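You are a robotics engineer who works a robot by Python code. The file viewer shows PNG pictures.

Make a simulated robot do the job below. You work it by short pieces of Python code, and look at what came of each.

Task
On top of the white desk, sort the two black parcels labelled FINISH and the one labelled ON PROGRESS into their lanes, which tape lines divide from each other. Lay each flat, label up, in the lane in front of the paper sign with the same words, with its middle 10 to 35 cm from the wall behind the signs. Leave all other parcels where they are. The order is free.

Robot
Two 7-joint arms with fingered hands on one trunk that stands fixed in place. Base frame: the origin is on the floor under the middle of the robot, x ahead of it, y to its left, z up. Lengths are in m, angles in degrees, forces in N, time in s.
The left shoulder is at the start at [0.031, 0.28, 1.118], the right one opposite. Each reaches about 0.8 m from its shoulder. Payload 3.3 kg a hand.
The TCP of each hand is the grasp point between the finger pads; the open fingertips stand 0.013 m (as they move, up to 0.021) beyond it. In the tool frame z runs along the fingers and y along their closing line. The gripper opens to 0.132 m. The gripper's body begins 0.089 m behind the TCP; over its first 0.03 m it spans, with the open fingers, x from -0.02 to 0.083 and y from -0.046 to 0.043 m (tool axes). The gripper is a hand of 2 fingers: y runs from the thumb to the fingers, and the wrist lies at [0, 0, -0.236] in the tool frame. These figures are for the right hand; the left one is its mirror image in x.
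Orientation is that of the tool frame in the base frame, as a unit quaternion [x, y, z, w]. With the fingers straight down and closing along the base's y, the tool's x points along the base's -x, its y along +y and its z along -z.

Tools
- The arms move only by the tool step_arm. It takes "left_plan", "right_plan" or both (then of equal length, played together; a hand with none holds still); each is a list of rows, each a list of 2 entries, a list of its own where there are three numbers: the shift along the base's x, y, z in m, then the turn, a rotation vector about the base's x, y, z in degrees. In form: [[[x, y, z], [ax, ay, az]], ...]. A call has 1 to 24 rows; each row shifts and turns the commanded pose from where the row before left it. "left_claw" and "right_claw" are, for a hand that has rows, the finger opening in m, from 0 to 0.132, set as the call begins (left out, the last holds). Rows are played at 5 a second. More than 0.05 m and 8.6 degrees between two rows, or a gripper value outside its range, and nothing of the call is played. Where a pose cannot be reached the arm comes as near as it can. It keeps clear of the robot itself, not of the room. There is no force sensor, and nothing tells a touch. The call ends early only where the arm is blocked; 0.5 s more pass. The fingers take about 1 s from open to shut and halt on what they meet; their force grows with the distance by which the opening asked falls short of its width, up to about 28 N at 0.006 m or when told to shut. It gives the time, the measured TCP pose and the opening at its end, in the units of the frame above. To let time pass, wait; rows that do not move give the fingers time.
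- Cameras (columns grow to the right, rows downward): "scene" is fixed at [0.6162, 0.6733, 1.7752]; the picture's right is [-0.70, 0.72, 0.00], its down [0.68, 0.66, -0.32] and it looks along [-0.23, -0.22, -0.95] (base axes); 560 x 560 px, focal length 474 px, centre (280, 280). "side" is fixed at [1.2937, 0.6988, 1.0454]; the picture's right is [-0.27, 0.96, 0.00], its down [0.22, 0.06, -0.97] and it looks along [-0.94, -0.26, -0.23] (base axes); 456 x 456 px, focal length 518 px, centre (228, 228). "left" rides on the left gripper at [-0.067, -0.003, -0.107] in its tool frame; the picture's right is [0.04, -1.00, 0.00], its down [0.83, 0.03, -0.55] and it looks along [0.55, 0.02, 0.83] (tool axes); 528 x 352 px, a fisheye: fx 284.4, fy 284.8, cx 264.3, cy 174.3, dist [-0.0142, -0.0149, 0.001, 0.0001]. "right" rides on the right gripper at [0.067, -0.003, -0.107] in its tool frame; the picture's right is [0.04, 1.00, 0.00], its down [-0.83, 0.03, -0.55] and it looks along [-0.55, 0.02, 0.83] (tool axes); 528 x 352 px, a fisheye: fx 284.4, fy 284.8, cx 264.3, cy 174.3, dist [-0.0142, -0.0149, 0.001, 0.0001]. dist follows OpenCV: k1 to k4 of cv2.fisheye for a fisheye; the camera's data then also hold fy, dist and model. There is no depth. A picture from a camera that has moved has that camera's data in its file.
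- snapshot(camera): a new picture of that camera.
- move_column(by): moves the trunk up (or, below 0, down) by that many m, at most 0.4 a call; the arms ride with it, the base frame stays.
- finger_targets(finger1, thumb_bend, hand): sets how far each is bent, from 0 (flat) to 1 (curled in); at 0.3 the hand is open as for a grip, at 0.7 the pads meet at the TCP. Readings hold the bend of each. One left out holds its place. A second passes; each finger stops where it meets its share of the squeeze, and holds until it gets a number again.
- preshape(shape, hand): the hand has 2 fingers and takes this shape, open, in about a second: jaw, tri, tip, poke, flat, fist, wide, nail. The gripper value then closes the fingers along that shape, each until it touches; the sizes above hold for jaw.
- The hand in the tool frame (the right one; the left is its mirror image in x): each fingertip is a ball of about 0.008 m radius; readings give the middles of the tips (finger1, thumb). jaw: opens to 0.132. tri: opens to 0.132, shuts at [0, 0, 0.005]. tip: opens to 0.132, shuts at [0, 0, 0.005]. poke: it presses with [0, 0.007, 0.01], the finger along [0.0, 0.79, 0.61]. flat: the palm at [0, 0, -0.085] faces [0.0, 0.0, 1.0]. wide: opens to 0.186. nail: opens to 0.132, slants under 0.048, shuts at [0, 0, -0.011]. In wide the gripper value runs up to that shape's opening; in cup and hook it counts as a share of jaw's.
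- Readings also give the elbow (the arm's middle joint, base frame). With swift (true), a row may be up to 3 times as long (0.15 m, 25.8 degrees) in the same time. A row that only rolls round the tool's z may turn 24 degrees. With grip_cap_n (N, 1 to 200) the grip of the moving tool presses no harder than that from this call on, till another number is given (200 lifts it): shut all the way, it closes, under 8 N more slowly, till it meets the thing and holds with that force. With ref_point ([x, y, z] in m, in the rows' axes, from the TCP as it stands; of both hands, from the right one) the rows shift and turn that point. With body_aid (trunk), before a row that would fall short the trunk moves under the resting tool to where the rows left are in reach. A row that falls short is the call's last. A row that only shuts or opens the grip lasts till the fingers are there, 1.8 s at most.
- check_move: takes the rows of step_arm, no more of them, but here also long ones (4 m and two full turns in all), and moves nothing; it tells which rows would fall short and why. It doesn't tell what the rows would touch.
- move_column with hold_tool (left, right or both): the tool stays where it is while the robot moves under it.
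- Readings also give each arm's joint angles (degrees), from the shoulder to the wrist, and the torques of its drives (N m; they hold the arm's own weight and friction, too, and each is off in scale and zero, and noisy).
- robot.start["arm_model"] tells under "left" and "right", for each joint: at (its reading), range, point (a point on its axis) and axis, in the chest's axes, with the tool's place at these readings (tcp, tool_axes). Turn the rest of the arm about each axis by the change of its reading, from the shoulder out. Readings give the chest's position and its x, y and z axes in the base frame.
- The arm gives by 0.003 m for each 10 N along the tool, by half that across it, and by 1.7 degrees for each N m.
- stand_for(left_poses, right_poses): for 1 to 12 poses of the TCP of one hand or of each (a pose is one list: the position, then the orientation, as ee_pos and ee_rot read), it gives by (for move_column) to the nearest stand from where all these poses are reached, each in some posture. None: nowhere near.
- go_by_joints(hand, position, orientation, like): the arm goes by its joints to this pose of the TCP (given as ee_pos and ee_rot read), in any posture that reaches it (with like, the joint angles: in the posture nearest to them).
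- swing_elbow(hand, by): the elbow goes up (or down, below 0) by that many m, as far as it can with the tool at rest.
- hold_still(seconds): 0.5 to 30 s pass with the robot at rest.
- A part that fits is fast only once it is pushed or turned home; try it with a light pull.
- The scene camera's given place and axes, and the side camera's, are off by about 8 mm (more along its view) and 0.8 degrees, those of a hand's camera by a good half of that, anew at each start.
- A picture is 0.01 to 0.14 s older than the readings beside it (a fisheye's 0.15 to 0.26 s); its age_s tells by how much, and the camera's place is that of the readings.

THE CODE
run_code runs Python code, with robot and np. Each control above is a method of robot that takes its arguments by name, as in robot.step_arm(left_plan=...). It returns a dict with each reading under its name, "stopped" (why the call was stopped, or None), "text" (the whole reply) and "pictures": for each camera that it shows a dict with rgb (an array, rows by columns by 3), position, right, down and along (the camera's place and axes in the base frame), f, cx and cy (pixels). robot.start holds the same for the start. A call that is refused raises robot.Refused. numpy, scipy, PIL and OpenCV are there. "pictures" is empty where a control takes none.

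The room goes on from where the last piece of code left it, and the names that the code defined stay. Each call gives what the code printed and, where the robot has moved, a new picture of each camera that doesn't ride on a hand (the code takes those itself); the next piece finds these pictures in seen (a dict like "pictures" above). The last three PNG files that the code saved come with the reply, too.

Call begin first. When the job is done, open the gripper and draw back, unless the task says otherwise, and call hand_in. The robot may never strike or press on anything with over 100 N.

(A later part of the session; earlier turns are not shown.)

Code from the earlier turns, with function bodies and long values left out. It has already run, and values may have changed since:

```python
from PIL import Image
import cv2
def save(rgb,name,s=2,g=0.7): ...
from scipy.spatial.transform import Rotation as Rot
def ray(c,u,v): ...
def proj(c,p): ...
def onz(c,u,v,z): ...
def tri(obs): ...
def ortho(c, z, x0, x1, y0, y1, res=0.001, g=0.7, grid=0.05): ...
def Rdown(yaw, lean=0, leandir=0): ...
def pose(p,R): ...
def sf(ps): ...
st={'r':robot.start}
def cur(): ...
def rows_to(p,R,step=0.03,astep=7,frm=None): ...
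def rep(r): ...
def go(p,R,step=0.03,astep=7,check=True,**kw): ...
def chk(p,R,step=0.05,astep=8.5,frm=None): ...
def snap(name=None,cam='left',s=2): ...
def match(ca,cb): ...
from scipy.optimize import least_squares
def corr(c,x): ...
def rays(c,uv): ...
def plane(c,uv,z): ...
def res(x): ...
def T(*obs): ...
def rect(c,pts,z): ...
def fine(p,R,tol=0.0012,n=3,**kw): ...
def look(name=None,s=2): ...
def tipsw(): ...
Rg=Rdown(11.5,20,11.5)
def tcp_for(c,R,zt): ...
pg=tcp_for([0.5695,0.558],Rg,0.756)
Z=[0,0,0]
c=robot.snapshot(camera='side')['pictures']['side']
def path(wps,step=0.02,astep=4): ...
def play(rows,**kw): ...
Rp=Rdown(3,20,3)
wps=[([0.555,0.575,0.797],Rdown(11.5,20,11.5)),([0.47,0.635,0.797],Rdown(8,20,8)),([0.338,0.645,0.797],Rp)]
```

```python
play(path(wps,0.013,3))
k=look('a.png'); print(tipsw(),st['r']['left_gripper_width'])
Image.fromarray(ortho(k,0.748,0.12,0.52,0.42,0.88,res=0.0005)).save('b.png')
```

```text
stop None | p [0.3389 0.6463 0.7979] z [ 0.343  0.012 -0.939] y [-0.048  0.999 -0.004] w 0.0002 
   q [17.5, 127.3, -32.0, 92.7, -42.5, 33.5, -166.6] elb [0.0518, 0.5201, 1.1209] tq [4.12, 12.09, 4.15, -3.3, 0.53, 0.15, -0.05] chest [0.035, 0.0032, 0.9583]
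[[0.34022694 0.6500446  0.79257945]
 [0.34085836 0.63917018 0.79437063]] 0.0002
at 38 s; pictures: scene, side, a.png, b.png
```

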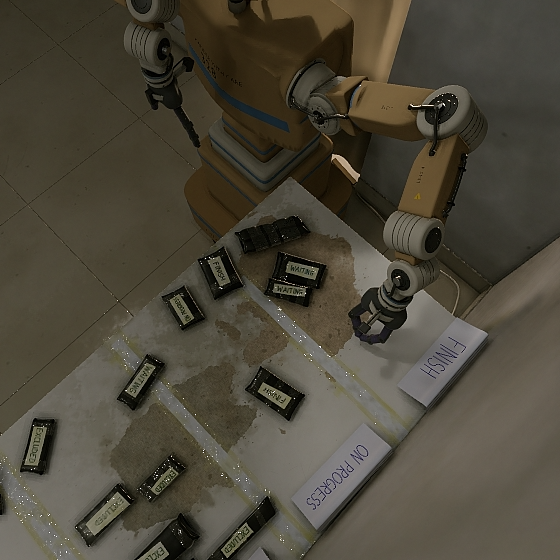

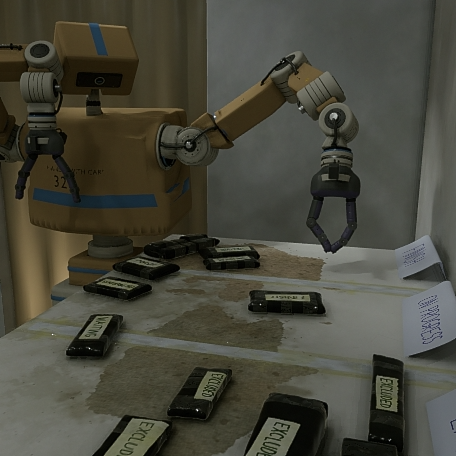

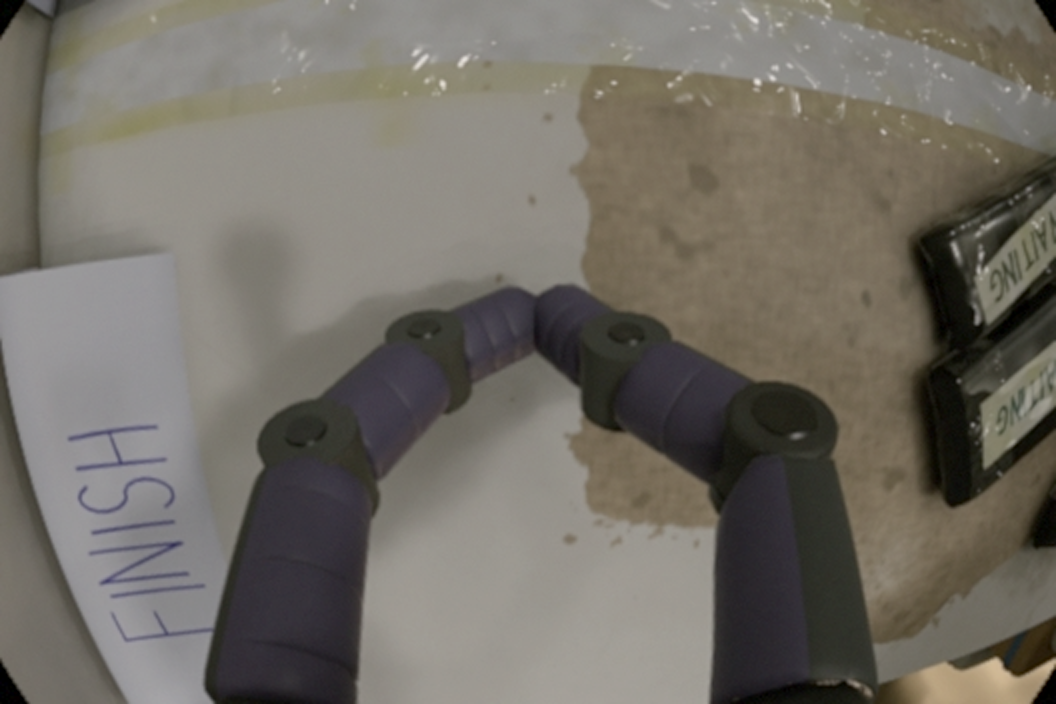

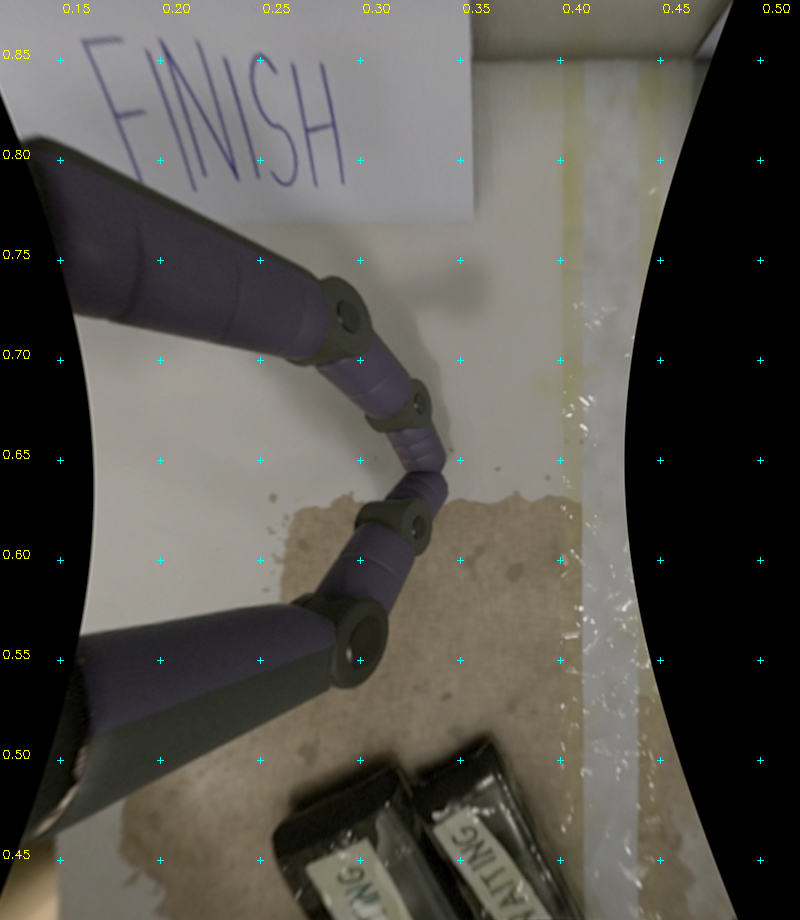

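```python
play(path([([0.36,0.635,0.84],Rdown(5,22,5)),([0.55,0.595,0.83],Rdown(11.5,24,11.5))],0.025,4),left_claw=0.132)
k=look('a.png')
Image.fromarray(ortho(k,0.757,0.45,0.67,0.48,0.72,res=0.0003)).save('b.png')
```

```text
stop None | p [0.5517 0.5925 0.8278] z [ 0.396  0.089 -0.914] y [-0.201  0.98   0.008] w 0.132 
   q [-32.4, 141.7, 4.5, 60.7, -32.7, 42.0, -137.8] elb [0.224, 0.4572, 1.1078] tq [12.17, 6.28, 2.18, -4.44, 0.52, -0.12, -0.14] chest [0.0366, 0.0014, 0.9566]
at 41 s; pictures: scene, side, a.png, b.png
```

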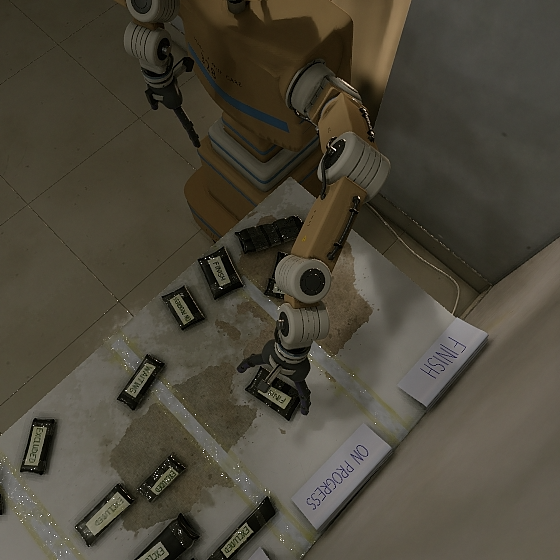

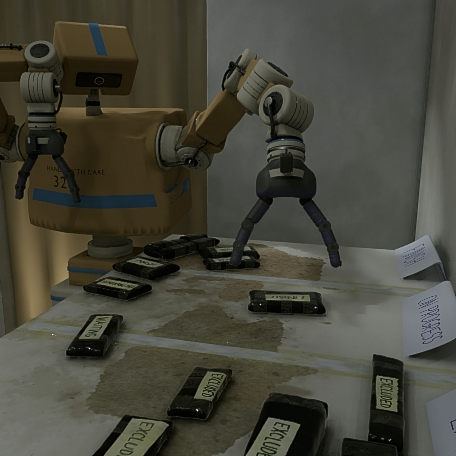

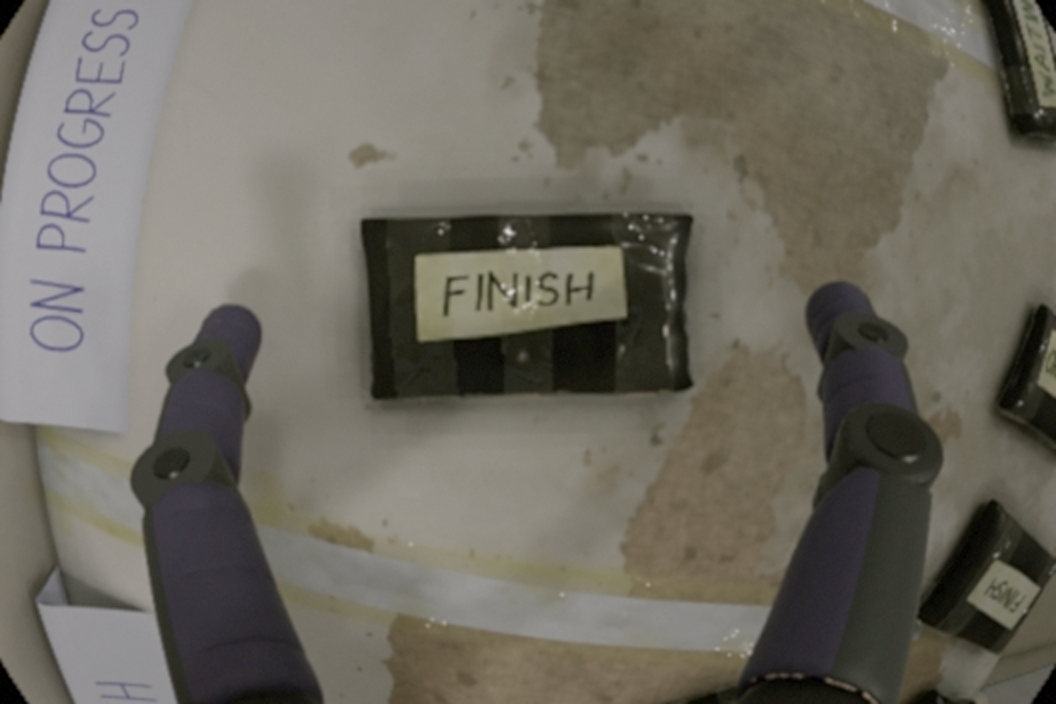

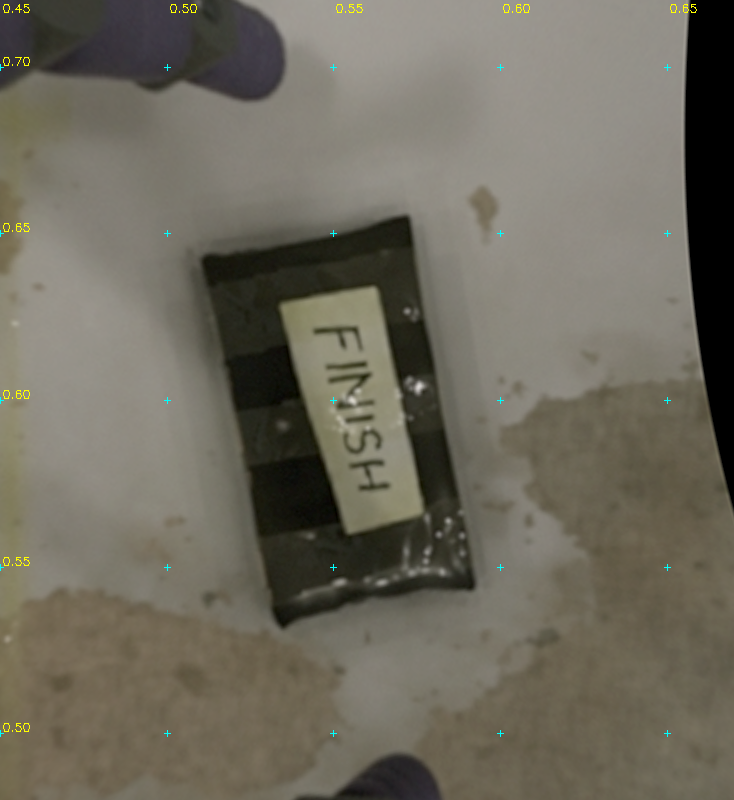

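```python
F2=rect(k,[(361,218),(693,214),(692,388),(373,398)],0.757); cF2=F2.mean(0)
Rg=Rdown(10.3,20,10.3)
pg=tcp_for(cF2,Rg,0.757)
go(pg+[0,0,0.025],Rg,step=0.012,astep=3)
go(pg+[0,0,0.005],Rg,step=0.005)
k=look('a.png'); print(tipsw())
im=ortho(k,0.757,0.45,0.67,0.48,0.72,res=0.0003)
for t in tipsw(): cv2.circle(im,(int((t[0]-0.45)/0.0003),int((0.72-t[1])/0.0003)),int(0.008/0.0003),(255,0,0),1)
Image.fromarray(im).save('b.png')
```

```text
c [0.5523 0.593  0.757 ] sides [0.0638 0.1142 0.0607 0.1136] az -79.1
stop None | p [0.5499 0.5953 0.7883] z [ 0.337  0.054 -0.94 ] y [-0.177  0.984 -0.007] w 0.132 
   q [-39.6, 141.4, 4.4, 56.3, -29.4, 45.3, -138.1] elb [0.2392, 0.4589, 1.0858] tq [12.37, 5.82, 1.88, -4.77, 0.53, -0.12, 0.0] chest [0.0365, 0.0015, 0.9566]
stop None | p [0.55   0.5928 0.7665] z [ 0.327  0.062 -0.943] y [-0.186  0.983  0.   ] w 0.132 
   q [-41.7, 140.9, 5.3, 57.7, -28.4, 42.4, -136.7] elb [0.2444, 0.4639, 1.0786] tq [13.29, 6.07, 1.56, -4.28, 0.37, -0.09, -0.05] chest [0.0367, 0.0014, 0.9566]
[[0.53825561 0.66629816 0.76203518]
 [0.56558886 0.51992776 0.76273453]]
at 44 s; pictures: scene, side, a.png, b.png
```

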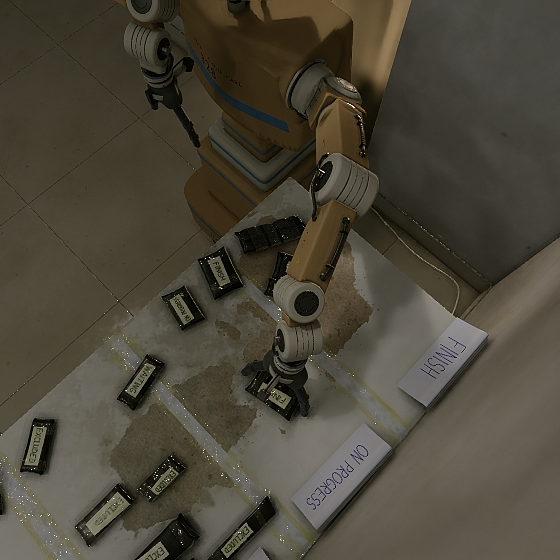

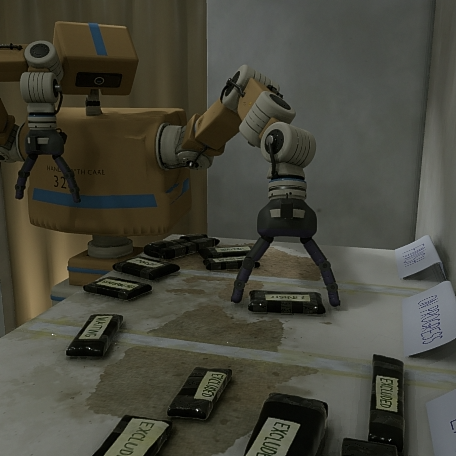

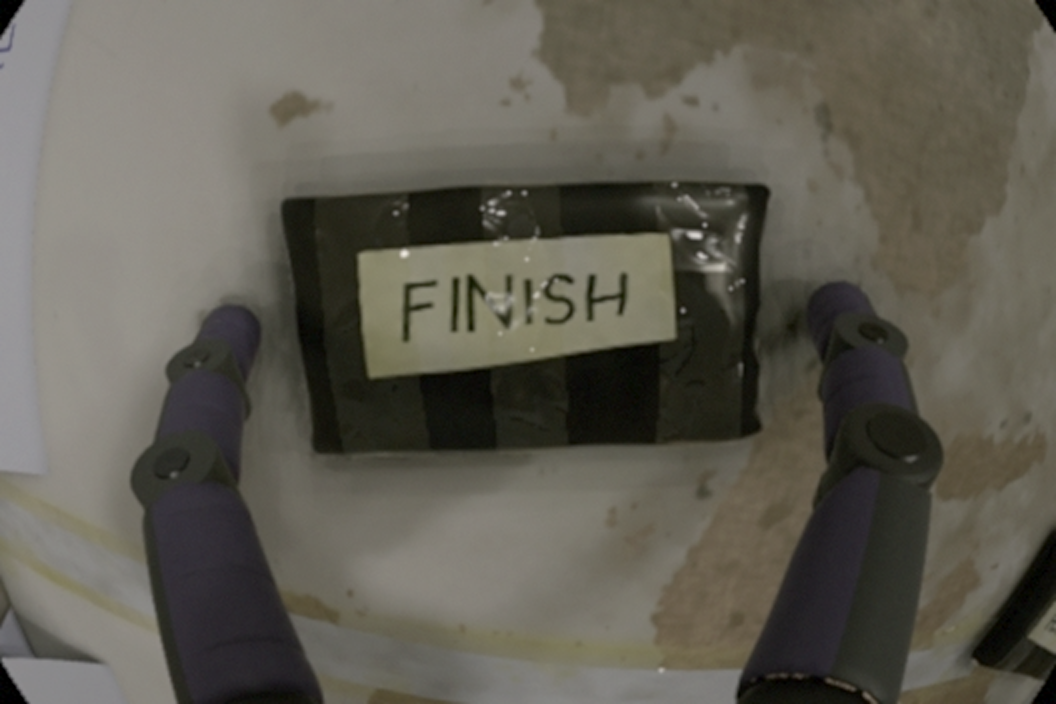

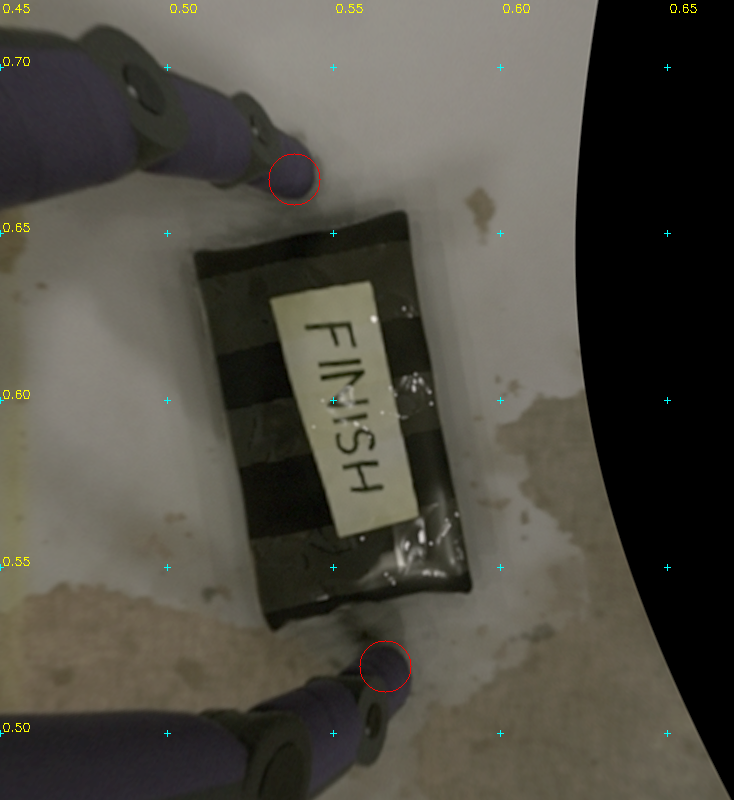

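```python
def side(name,box=(230,350,190,340),s=6):
    c=robot.snapshot(camera='side')['pictures']['side']; save(c['rgb'][box[0]:box[1],box[2]:box[3]],name,s,0.55)
rep(robot.step_arm(left_plan=[[[-0.0003,0.001,-0.002],Z]]))
for i in range(2):
    rep(robot.step_arm(left_plan=[[[0,0,-0.0012],Z]]))
r=rep(robot.step_arm(left_plan=[[Z,Z]]*5,left_claw=0.092,grip_cap_n=14))
k=look('a.png'); print(tipsw(),st['r']['left_fingertips'],st['r']['left_gripper_width'])
side('b.png',(250,340,225,355),7)
```

```text
stop None | p [0.5485 0.5942 0.7645] z [ 0.329  0.062 -0.942] y [-0.184  0.983  0.001] w 0.132 
   q [-41.8, 140.7, 5.3, 57.8, -28.2, 42.1, -136.7] elb [0.2446, 0.4631, 1.0788] tq [13.03, 5.54, 1.68, -4.45, 0.44, -0.01, -0.07] chest [0.0365, 0.0015, 0.9566]
stop None | p [0.5492 0.5947 0.7646] z [ 0.329  0.062 -0.942] y [-0.184  0.983  0.001] w 0.132 
   q [-42.1, 140.6, 5.4, 57.8, -28.1, 42.0, -136.7] elb [0.2464, 0.4647, 1.0779] tq [12.69, 5.31, 1.59, -4.48, 0.43, 0.0, -0.09] chest [0.0365, 0.0015, 0.9566]
stop None | p [0.5498 0.5951 0.7623] z [ 0.327  0.062 -0.943] y [-0.186  0.983  0.   ] w 0.132 
   q [-42.4, 140.6, 5.4, 57.4, -27.9, 42.2, -136.6] elb [0.244, 0.4641, 1.0765] tq [12.55, 6.07, 1.74, -4.53, 0.5, -0.01, -0.1] chest [0.0365, 0.0014, 0.9566]
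stop None | p [0.5497 0.5947 0.763 ] z [ 0.332  0.064 -0.941] y [-0.184  0.983  0.002] w 0.1082 
   q [-42.3, 140.7, 5.4, 57.2, -27.9, 42.3, -136.7] elb [0.244, 0.4641, 1.0765] tq [10.17, 5.6, 1.55, -3.09, 0.32, 0.39, -0.08] chest [0.0341, 0.0007, 0.9578]
[[0.54064655 0.65383946 0.7585248 ]
 [0.56322512 0.53313697 0.75663621]] [[-0.0003, 0.06, 0.0049], [0.0003, -0.0628, 0.0064]] 0.1073
at 48 s; pictures: scene, side, a.png, b.png
```

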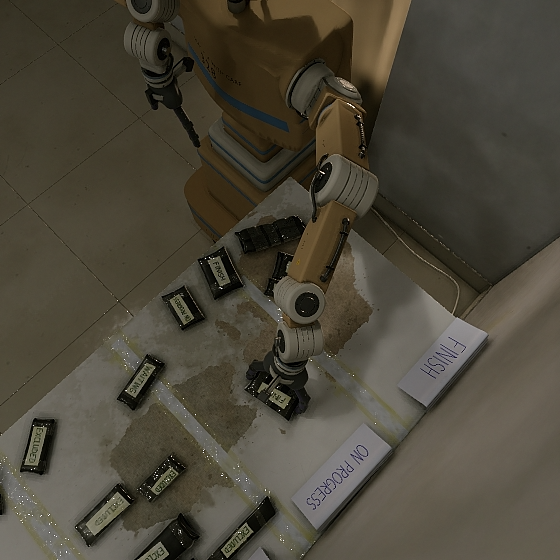

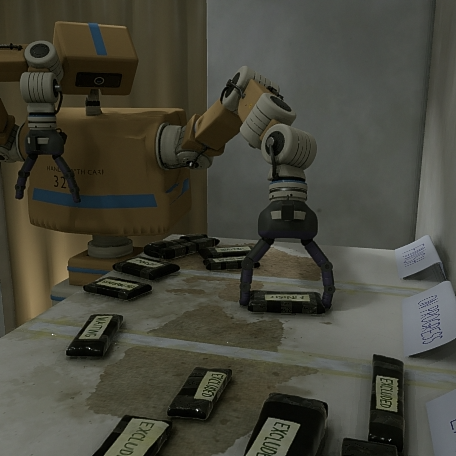

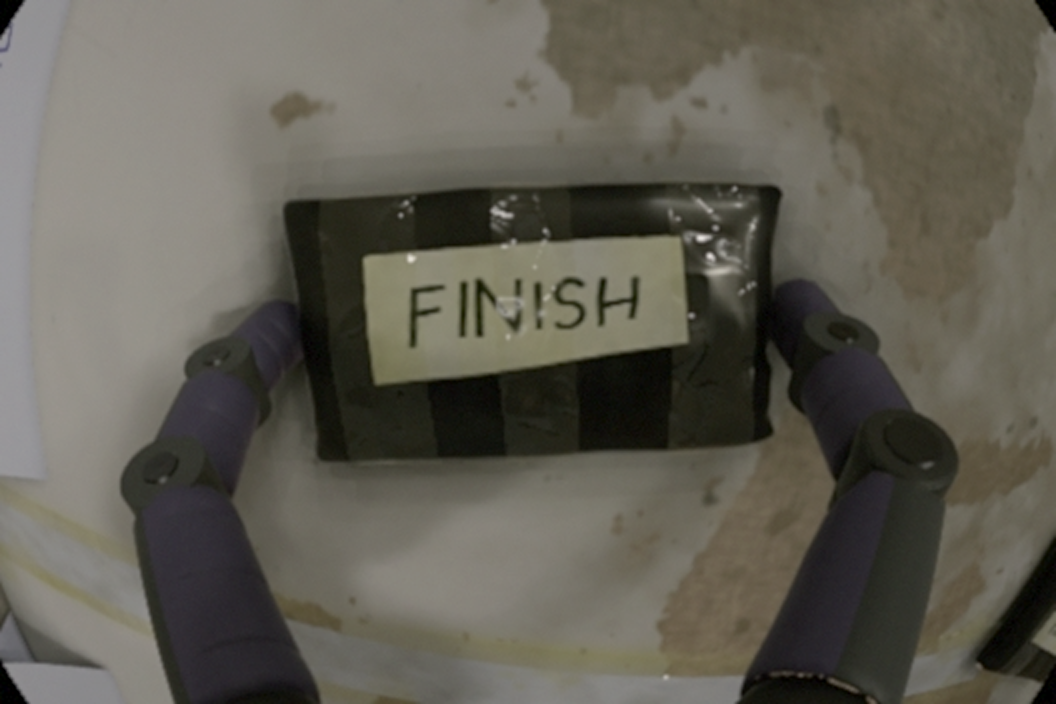

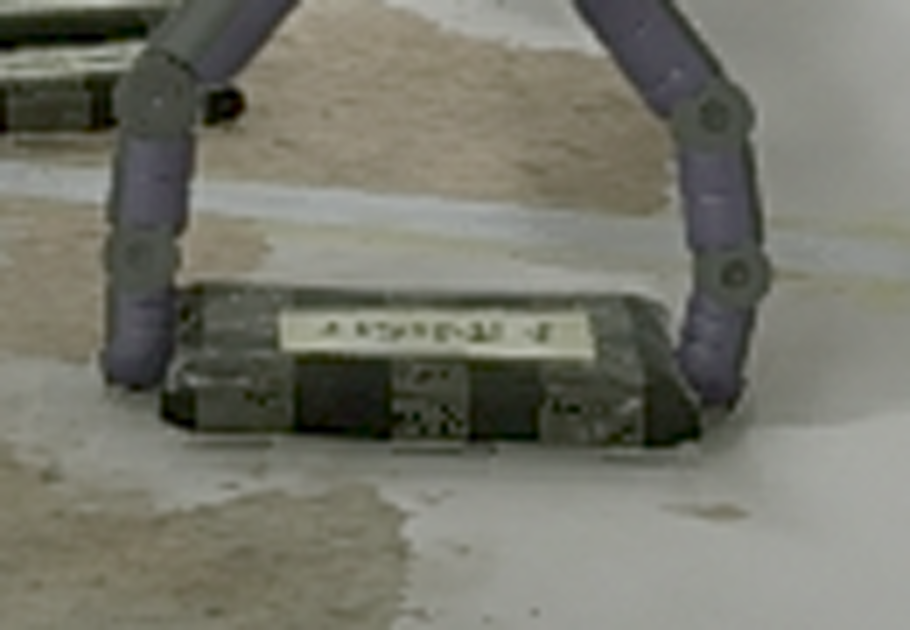

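```python
rep(robot.step_arm(left_plan=[[[0,0,0.002],Z]]*3))
def carry(wps,wmin,step=0.008,astep=2,n=4):
    rows=path(wps,step,astep)
    while rows:
        ch,rows=rows[:n],rows[n:]
        r=robot.step_arm(left_plan=ch); st['r']=r
        print(np.round(r['left_ee_pos'],4),r['left_gripper_width'],r['left_fingertips'],r['left_joint torques'][:4],r['stopped'])
        if r['stopped'] or r['left_gripper_width']<wmin: print('HALT'); return False
    return True
ok=carry([([0.45,0.625,0.769],Rdown(8,20,8))],0.097)
k=look('a.png')
side('b.png',(230,330,250,390),7)
```

```text
stop None | p [0.5493 0.5945 0.7692] z [ 0.329  0.064 -0.942] y [-0.186  0.982  0.002] w 0.1074 
   q [-41.7, 141.1, 5.0, 57.2, -28.2, 43.0, -136.6] elb [0.246, 0.4606, 1.0784] tq [12.7, 6.39, 1.77, -5.0, 0.45, 0.03, -0.04] chest [0.0346, 0.0011, 0.9577]
[0.5204 0.6026 0.7683] 0.1074 [[-0.0001, 0.0602, 0.0062], [0.0003, -0.0628, 0.0064]] [11.33, 7.67, 2.43, -4.59] None
[0.4881 0.6123 0.7672] 0.1074 [[-0.0001, 0.0602, 0.0062], [0.0003, -0.0628, 0.0064]] [11.01, 8.48, 2.76, -3.86] None
[0.4591 0.6219 0.7667] 0.1074 [[-0.0001, 0.0602, 0.0062], [0.0003, -0.0628, 0.0064]] [10.01, 10.51, 3.05, -3.57] None
[0.4507 0.6242 0.7674] 0.1074 [[-0.0001, 0.0602, 0.0062], [0.0003, -0.0628, 0.0064]] [8.23, 10.32, 3.67, -3.82] None
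at 53 s; pictures: scene, side, a.png, b.png
```

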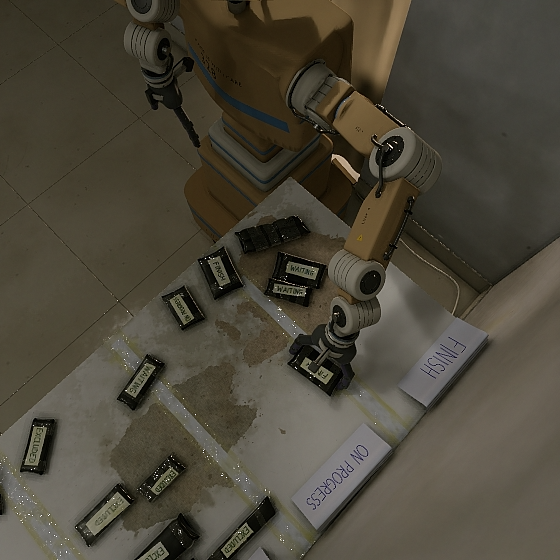

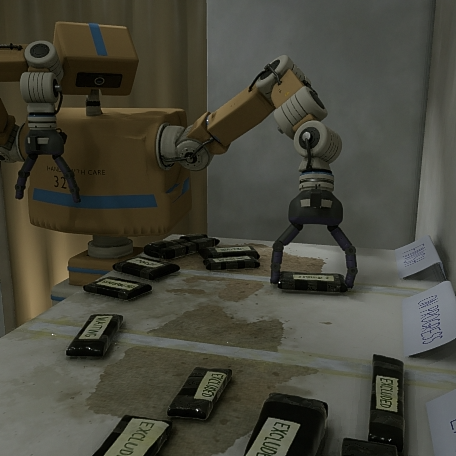

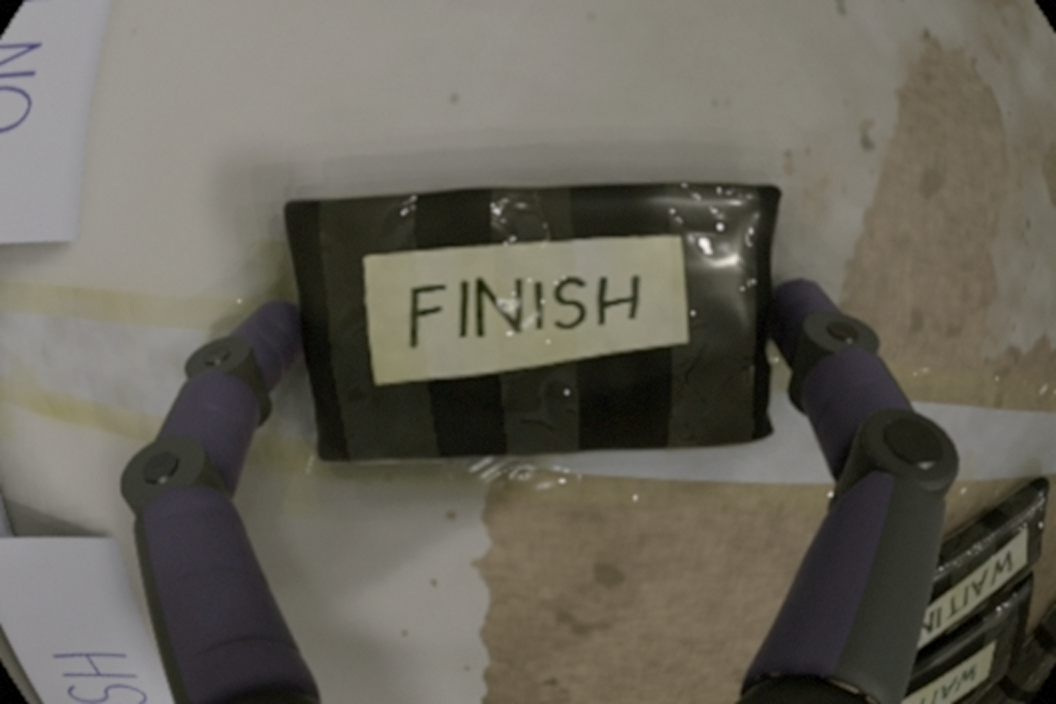

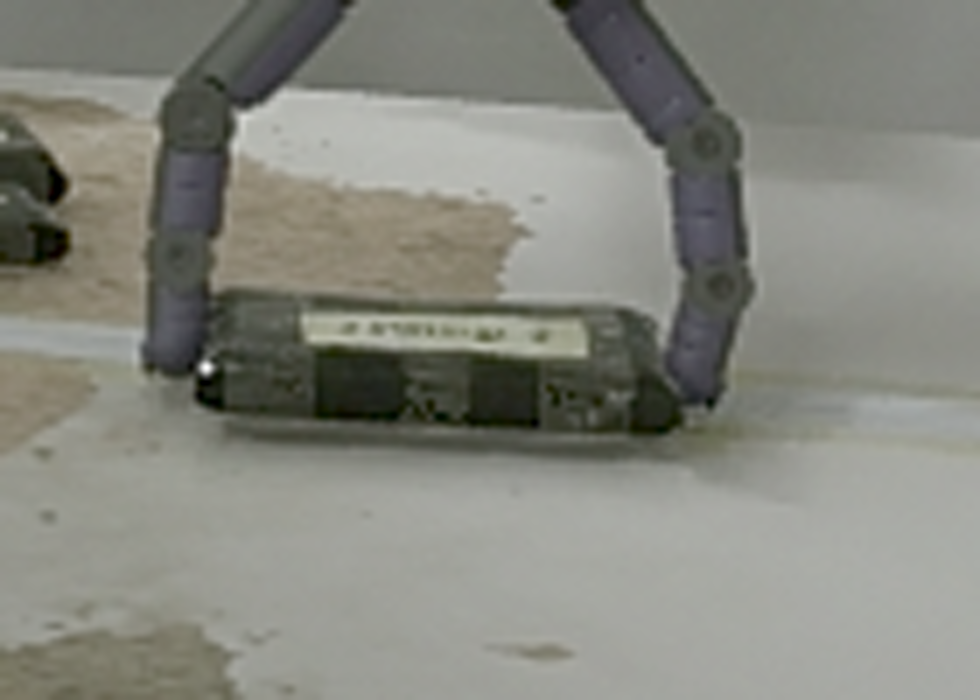

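```python
Rp=Rdown(2,20,2)
ok=carry([([0.41,0.64,0.77],Rdown(6,20,6)),([0.336,0.645,0.77],Rp)],0.097)
k=look('a.png'); print(st['r']['left_joint angles'])
if ok:
    p,_=cur()
    go([p[0],p[1],0.7635],Rp,step=0.002)
    k=look('b.png'); rep(st['r'])
```

```text
[0.4236 0.6359 0.7702] 0.1049 [[0.0003, 0.0587, 0.0051], [-0.0002, -0.0642, 0.0054]] [8.45, 11.61, 3.4, -3.81] None
[0.3954 0.6418 0.7708] 0.1049 [[0.0003, 0.0587, 0.0051], [-0.0002, -0.0642, 0.0054]] [6.21, 12.13, 4.13, -3.13] None
[0.3654 0.6426 0.7698] 0.1049 [[0.0003, 0.0587, 0.0051], [-0.0002, -0.0642, 0.0054]] [5.83, 12.58, 4.0, -3.2] None
[0.3358 0.6455 0.771 ] 0.1049 [[0.0003, 0.0587, 0.0051], [-0.0002, -0.0642, 0.0054]] [3.96, 12.23, 4.3, -3.61] None
[17.0, 126.5, -36.3, 95.6, -37.1, 29.7, -165.5]
stop None | p [0.336  0.6442 0.7637] z [ 0.348  0.021 -0.937] y [-0.04   0.999  0.007] w 0.1049 
   q [17.7, 125.7, -37.3, 96.1, -36.4, 28.8, -165.7] elb [0.0507, 0.5251, 1.1133] tq [4.05, 10.92, 3.25, -2.57, 0.47, 0.26, 0.01] chest [0.035, 0.0022, 0.9574]
stop None | p [0.3358 0.6438 0.7639] z [ 0.348  0.012 -0.937] y [-0.036  0.999 -0.   ] w 0.1052 
   q [17.8, 125.6, -37.4, 95.9, -36.4, 29.1, -165.8] elb [0.0542, 0.5297, 1.112] tq [2.8, 10.13, 2.99, -2.01, 0.23, 0.49, 0.02] chest [0.0349, 0.002, 0.9574]
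at 61 s; pictures: scene, side, a.png, b.png
```

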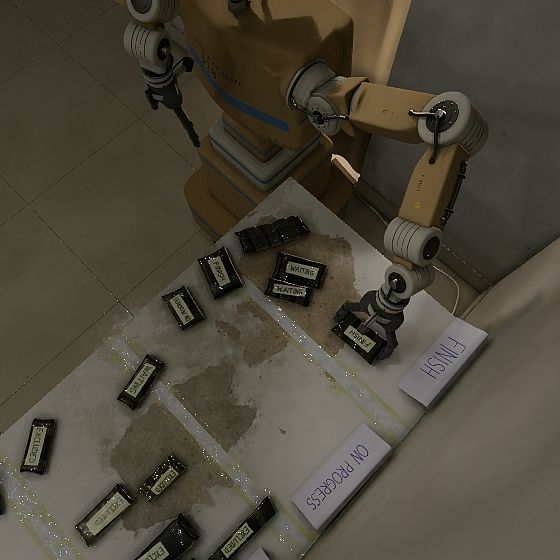

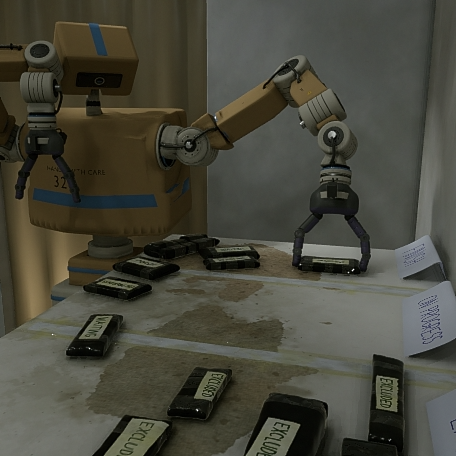

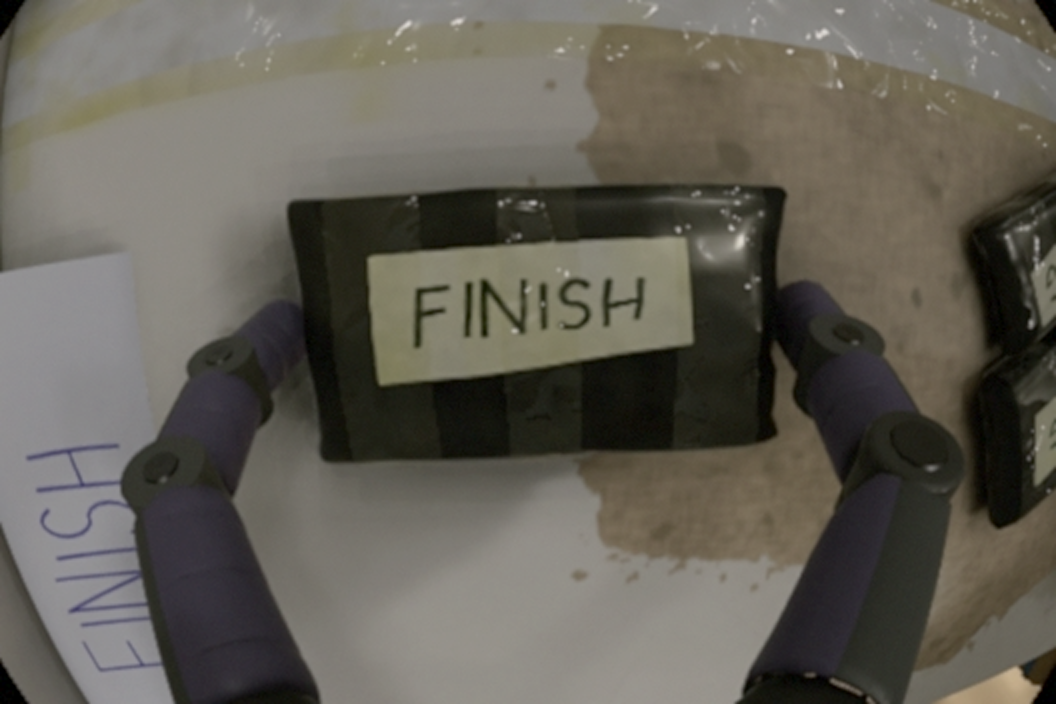

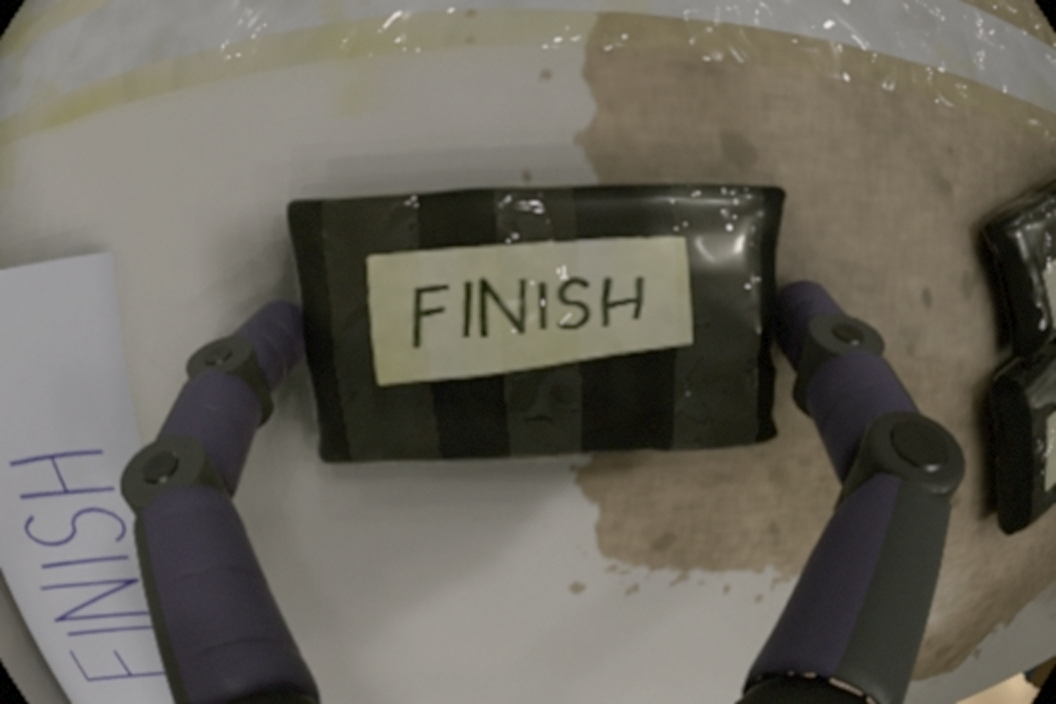

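```python
rep(robot.step_arm(left_plan=[[[0,0,0.001],Z]]+[[Z,Z]]*4,left_claw=0.132))
p,_=cur()
go([p[0],p[1],0.80],Rp,step=0.008)
go([0.35,0.62,0.86],Rdown(15,20,15),step=0.015)
k=look('a.png')
Rf=Rdown(69.4)
print(robot.check_move(left_plan=path([([0.42,0.47,0.86],Rdown(50,10,50)),([0.449,0.315,0.84],Rf),([0.449,0.3125,0.762],Rf)],0.05,8))['text'])
```

```text
stop None | p [0.3347 0.6454 0.7619] z [ 0.346  0.011 -0.938] y [-0.038  0.999 -0.003] w 0.1316 
   q [17.5, 125.5, -37.3, 95.6, -36.4, 29.5, -165.8] elb [0.0511, 0.5242, 1.1113] tq [4.58, 12.05, 3.85, -3.14, 0.61, 0.1, -0.07] chest [0.035, 0.0022, 0.9574]
stop None | p [0.3365 0.6437 0.8009] z [ 0.339  0.014 -0.941] y [-0.027  1.     0.005] w 0.131 
   q [17.3, 129.3, -34.0, 93.7, -39.5, 34.7, -166.4] elb [0.0536, 0.5149, 1.1291] tq [4.64, 11.65, 3.51, -3.39, 0.58, 0.1, -0.07] chest [0.0349, 0.0021, 0.9576]
stop None | p [0.3497 0.6217 0.8606] z [ 0.332  0.088 -0.939] y [-0.263  0.965 -0.002] w 0.131 
   q [16.3, 136.4, -24.3, 96.2, -46.3, 35.9, -148.4] elb [0.0506, 0.4901, 1.1587] tq [4.39, 10.37, 3.7, -3.8, 0.61, 0.08, -0.1] chest [0.0349, 0.0019, 0.9575]
left hand would fall short: row 9 (row 9: joint 2, 5 at its end (1 is at the shoulder); short by 0.04 m and 5.0 degrees; another posture of the arm reaches the last pose; with body_aid the robot looks for a place from which the rows are in reach)
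left fingertips at the last pose, as now bent (base frame): [[0.379, 0.339, 0.758], [0.518, 0.287, 0.758]]
at 65 s; pictures: scene, side, a.png
```

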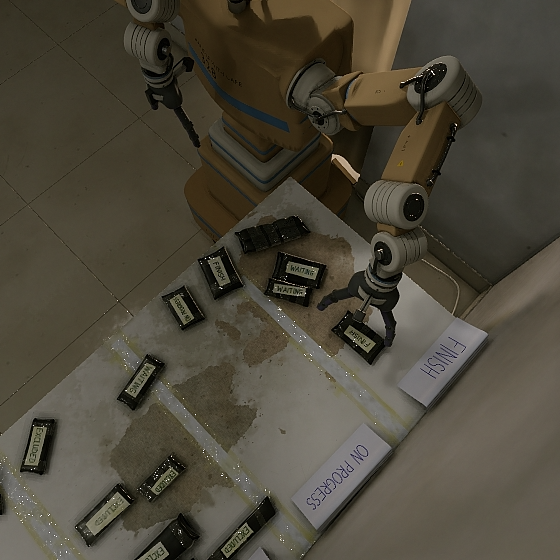

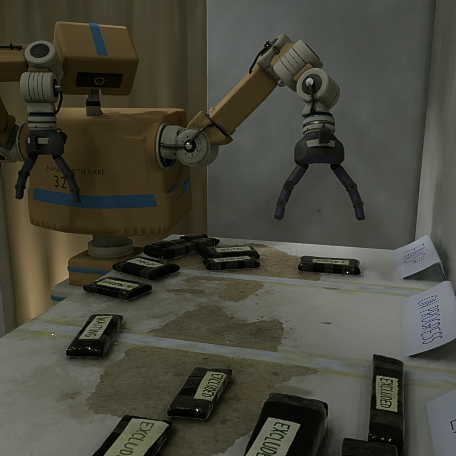

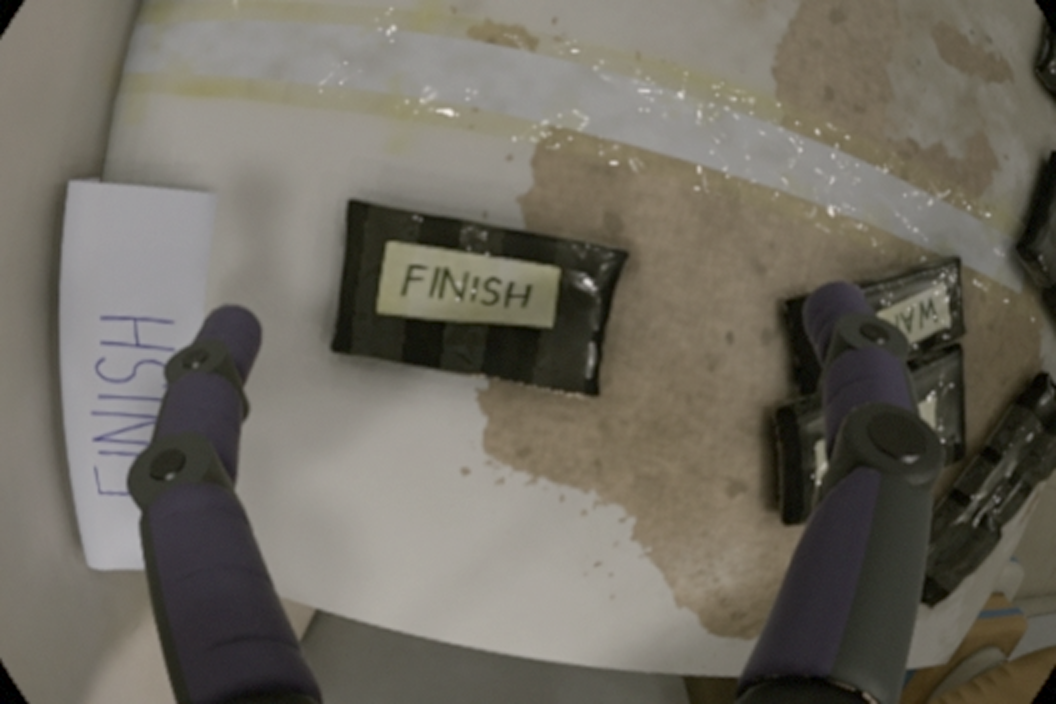

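```python
go([0.38,0.52,0.86],Rdown(40,10,40),step=0.025)
rep(robot.move_column(by=0.16,hold_tool='left'))
print(robot.check_move(left_plan=path([([0.449,0.315,0.83],Rf),([0.449,0.3125,0.762],Rf),([0.449,0.3125,0.81],Rf),([0.225,0.645,0.81],Rdown(90)),([0.225,0.645,0.762],Rdown(90))],0.05,8))['text'])
```

```text
stop None | p [0.3768 0.5177 0.8608] z [ 0.134  0.115 -0.984] y [-0.642  0.767  0.002] w 0.131 
   q [-0.6, 138.6, 6.7, 100.6, -66.4, 35.8, -111.0] elb [0.1129, 0.4706, 1.17] tq [7.35, 7.05, 2.94, -3.15, 0.16, 0.07, -0.11] chest [0.0355, 0.0026, 0.9582]
stop None | p [0.3771 0.5176 0.8604] z [ 0.136  0.111 -0.985] y [-0.642  0.767 -0.002] w 0.131 
   q [-29.0, 127.7, 8.8, 105.3, -51.3, 12.9, -102.6] elb [0.1491, 0.5067, 1.259] tq [9.43, 7.05, 3.77, -2.18, 0.12, 0.06, -0.08] chest [0.0144, 0.002, 1.1173]
left hand would fall short: row 6, 7 (row 6: joint 1, 2 at its end (1 is at the shoulder); short by 0.024 m and 0.0 degrees; another posture of the arm reaches the last pose; with body_aid the robot looks for a place from which the rows are in reach)
left fingertips at the last pose, as now bent (base frame): [[0.151, 0.646, 0.757], [0.299, 0.646, 0.756]]
at 70 s; pictures: scene, side
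```

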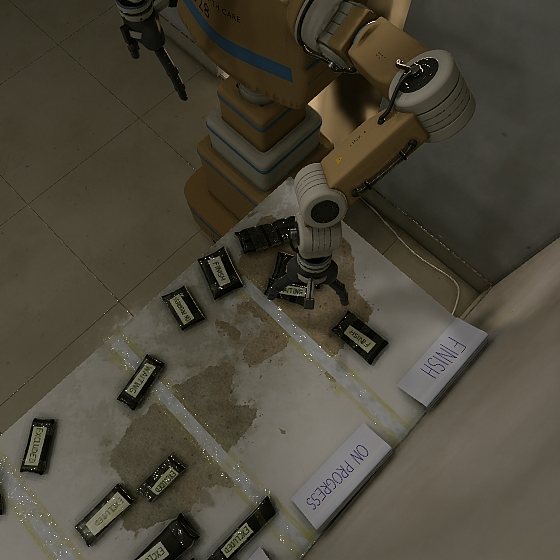

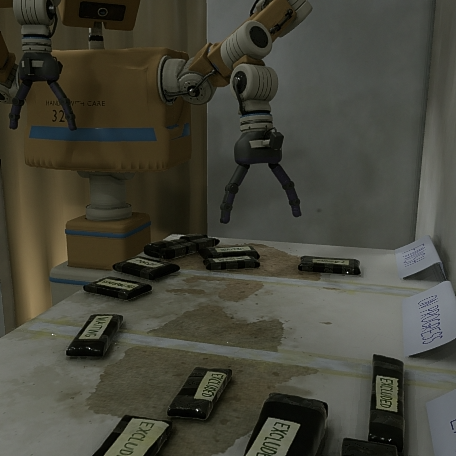

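```python
AM=robot.start['arm_model']['left']
q0=np.array(AM['at']);PT=np.array(AM['point']);AX=np.array(AM['axis']);AX/=np.linalg.norm(AX,axis=1)[:,None];RG=np.array(AM['range'])
TA=np.array(AM['tool_axes']).T
def fk(q,cp,cR):
    R=np.eye(3);t=np.zeros(3);el=None
    for i in range(7):
        if i==3: el=R@PT[3]+t
        Ri=Rot.from_rotvec(AX[i]*np.radians(q[i]-q0[i])).as_matrix()
        t=t+R@(PT[i]-Ri@PT[i]);R=R@Ri
    return cp+cR@(R@np.array(AM['tcp'])+t),cR@R@TA,cp+cR@el
r=st['r'];cp=np.array(r['chest position']);cR=np.array(r['chest axes']).T
print(fk(r['left_joint angles'],cp,cR),r['left_ee_pos'])
def chest(dz):
    f=-dz/0.16; a=np.radians(3.15+f*5.75)
    return np.array([0.0144+0.021*f,0.002,1.118+dz]),Rot.from_euler('y',a).as_matrix()
def ik(p,R,dz,n=14,seed=0,init=None):
    cp,cR=chest(dz);rng=np.random.default_rng(seed);out=[]
    mid=RG.mean(1);hw=(RG[:,1]-RG[:,0])/2
    def f(q):
        a,B,e=fk(q,cp,cR)
        return np.r_[(a-p)*1000,Rot.from_matrix(B@R.as_matrix().T).as_rotvec()*300,((q-mid)/hw)**4*1.0]
    for i in range(n):
        s=least_squares(f,init if init is not None else mid+hw*rng.uniform(-.8,.8,7),bounds=(RG[:,0],RG[:,1]),max_nfev=60)
        if np.linalg.norm(s.fun[:6])<2 and not any(np.abs(s.x-o).max()<15 for o in out): out.append(s.x)
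    return [(o.round(0).tolist(),fk(o,cp,cR)[2].round(2).tolist()) for o in out]
for dz in (0,-0.12):
  for nm,p,R in [('f1',[0.449,0.3125,0.762],Rf),('t1',[0.225,0.645,0.762],Rdown(90)),('op',[0.563,0.315,0.762],Rdown(79,15,79)),('t3',[0.54,0.57,0.762],Rdown(30,15,30))]:
    print(dz,nm); 
    for s in ik(np.array(p),R,dz,n=8): print('   ',s)
```

```text
(array([0.37376695, 0.51604794, 0.8620249 ]), array([[-0.75492406, -0.64105068,  0.13858223],
       [-0.63106849,  0.76750407,  0.11248798],
       [-0.17847414, -0.00255975, -0.9839541 ]]), array([0.1510955 , 0.50765085, 1.25618735])) [0.3771, 0.5176, 0.8604]
0 f1
    ([108.0, -19.0, 133.0, 85.0, 53.0, 17.0, 4.0], [0.31, 0.2, 1.17])
    ([101.0, 32.0, -120.0, 82.0, -66.0, 11.0, -61.0], [0.29, 0.41, 1.14])
0 t1
    ([129.0, 44.0, 131.0, 91.0, 22.0, 24.0, -50.0], [0.2, 0.5, 1.22])
    ([108.0, 35.0, 116.0, 86.0, 56.0, 15.0, -32.0], [0.25, 0.47, 1.17])
    ([-38.0, 127.0, -40.0, 92.0, -3.0, 26.0, -64.0], [0.15, 0.52, 1.23])
    ([-27.0, 119.0, -33.0, 91.0, -24.0, 24.0, -74.0], [0.11, 0.54, 1.22])
    ([-43.0, 85.0, 38.0, 79.0, -82.0, -2.0, -104.0], [0.04, 0.57, 1.1])
    ([-10.0, 106.0, -27.0, 87.0, -50.0, 17.0, -88.0], [0.07, 0.56, 1.18])
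0 op
    ([91.0, -7.0, 135.0, 24.0, 51.0, 50.0, 42.0], [0.32, 0.27, 1.09])
0 t3
    ([90.0, 32.0, -138.0, 23.0, -48.0, 34.0, -138.0], [0.29, 0.42, 1.09])
    ([91.0, 27.0, 141.0, 24.0, 47.0, 34.0, -42.0], [0.28, 0.43, 1.09])
    ([62.0, 34.0, 4.0, 28.0, -44.0, -72.0, 134.0], [0.25, 0.44, 1.02])
-0.12 f1
    ([133.0, -20.0, 137.0, 96.0, 55.0, 30.0, -2.0], [0.29, 0.2, 1.14])
    ([-52.0, 147.0, 53.0, 93.0, -69.0, 25.0, -54.0], [0.28, 0.42, 1.11])
    ([128.0, 33.0, -127.0, 93.0, -69.0, 25.0, -54.0], [0.28, 0.42, 1.11])
-0.12 t1
    ([138.0, 29.0, 103.0, 95.0, 51.0, 31.0, -42.0], [0.23, 0.45, 1.15])
    ([-2.0, 134.0, -46.0, 98.0, -28.0, 36.0, -76.0], [0.09, 0.5, 1.18])
    ([7.0, 127.0, -41.0, 96.0, -45.0, 33.0, -84.0], [0.07, 0.52, 1.16])
-0.12 op
    ([113.0, -15.0, 125.0, 44.0, 67.0, 44.0, 44.0], [0.33, 0.23, 1.06])
    ([114.0, -1.0, -147.0, 38.0, -73.0, 41.0, -65.0], [0.33, 0.26, 1.06])
-0.12 t3
    ([114.0, 19.0, 120.0, 43.0, 63.0, 28.0, -39.0], [0.31, 0.4, 1.06])
    ([78.0, 35.0, 19.0, 32.0, -73.0, -95.0, 153.0], [0.28, 0.45, 0.95])
    ([-54.0, 143.0, 18.0, 53.0, -43.0, 37.0, -124.0], [0.27, 0.45, 1.09])
    ([115.0, 39.0, -131.0, 37.0, -69.0, 24.0, -148.0], [0.28, 0.45, 1.05])
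at 70 s; pictures: none, as the robot has not moved
```

```python
qB=np.array([120,5,125,85,55,20,-10.])
for p in ([0.45,0.38,0.98],[0.45,0.40,0.92]):
    s=ik(np.array(p),Rdown(65),0,n=1,init=qB);print(p,s)
go([0.42,0.46,0.98],Rdown(55,5,55),step=0.03)
r=rep(robot.move_column(by=0.08)); print(r['right_ee_pos'])
s=ik(np.array([0.45,0.38,1.04]),Rdown(65),0.08,n=1,init=qB);print(s)
qa=np.array(r['left_joint angles']);qb=np.array(s[0][0]);cp=np.array(r['chest position']);cR=np.array(r['chest axes']).T
for t in np.linspace(0,1,9):
    a,B,e=fk(qa+(qb-qa)*t,cp,cR);print(a.round(2),B[:,2].round(2),e.round(2))
```

```text
[0.45, 0.38, 0.98] [([135.0, -7.0, 131.0, 80.0, 65.0, 47.0, -3.0], [0.26, 0.26, 1.3])]
[0.45, 0.4, 0.92] [([127.0, -7.0, 127.0, 82.0, 63.0, 38.0, -8.0], [0.28, 0.27, 1.27])]
stop None | p [0.42   0.4628 0.9818] z [ 0.046  0.067 -0.997] y [-0.817  0.576  0.001] w 0.131 
   q [-30.5, 143.0, 24.7, 86.9, -69.1, 37.8, -92.5] elb [0.184, 0.4421, 1.3036] tq [11.15, 5.15, 3.19, -2.94, 0.16, 0.04, -0.05] chest [0.0146, 0.0019, 1.117]
stop None | p [0.4204 0.4622 1.0594] z [ 0.047  0.07  -0.996] y [-0.817  0.576  0.001] w 0.131 
   q [-31.5, 146.4, 18.8, 87.2, -61.8, 40.7, -89.3] elb [0.1801, 0.4354, 1.3917] tq [11.67, 5.63, 2.64, -3.63, 0.05, 0.14, -0.11] chest [0.0085, 0.0016, 1.1977]
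[0.2835, 0.0022, 1.0942]
[([129.0, -7.0, 131.0, 77.0, 65.0, 45.0, -2.0], [0.26, 0.27, 1.37])]
[0.42 0.46 1.06] [ 0.05  0.07 -1.  ] [0.18 0.43 1.39]
[0.49 0.39 1.27] [ 0.64 -0.41 -0.65] [0.09 0.5  1.38]
[0.38 0.4  1.54] [ 0.74 -0.65  0.15] [0.03 0.55 1.31]
[0.1  0.5  1.67] [ 0.2  -0.57  0.79] [0.03 0.57 1.22]
[-0.16  0.65  1.53] [-0.56 -0.26  0.78] [0.09 0.56 1.15]
[-0.2   0.76  1.22] [-0.98  0.07  0.19] [0.18 0.52 1.14]
[0.   0.74 0.97] [-0.83  0.22 -0.51] [0.26 0.45 1.18]
[0.29 0.6  0.92] [-0.38  0.16 -0.91] [0.3  0.37 1.27]
[0.45 0.37 1.03] [-0.02 -0.   -1.  ] [0.27 0.27 1.36]
at 73 s; pictures: scene, side
```

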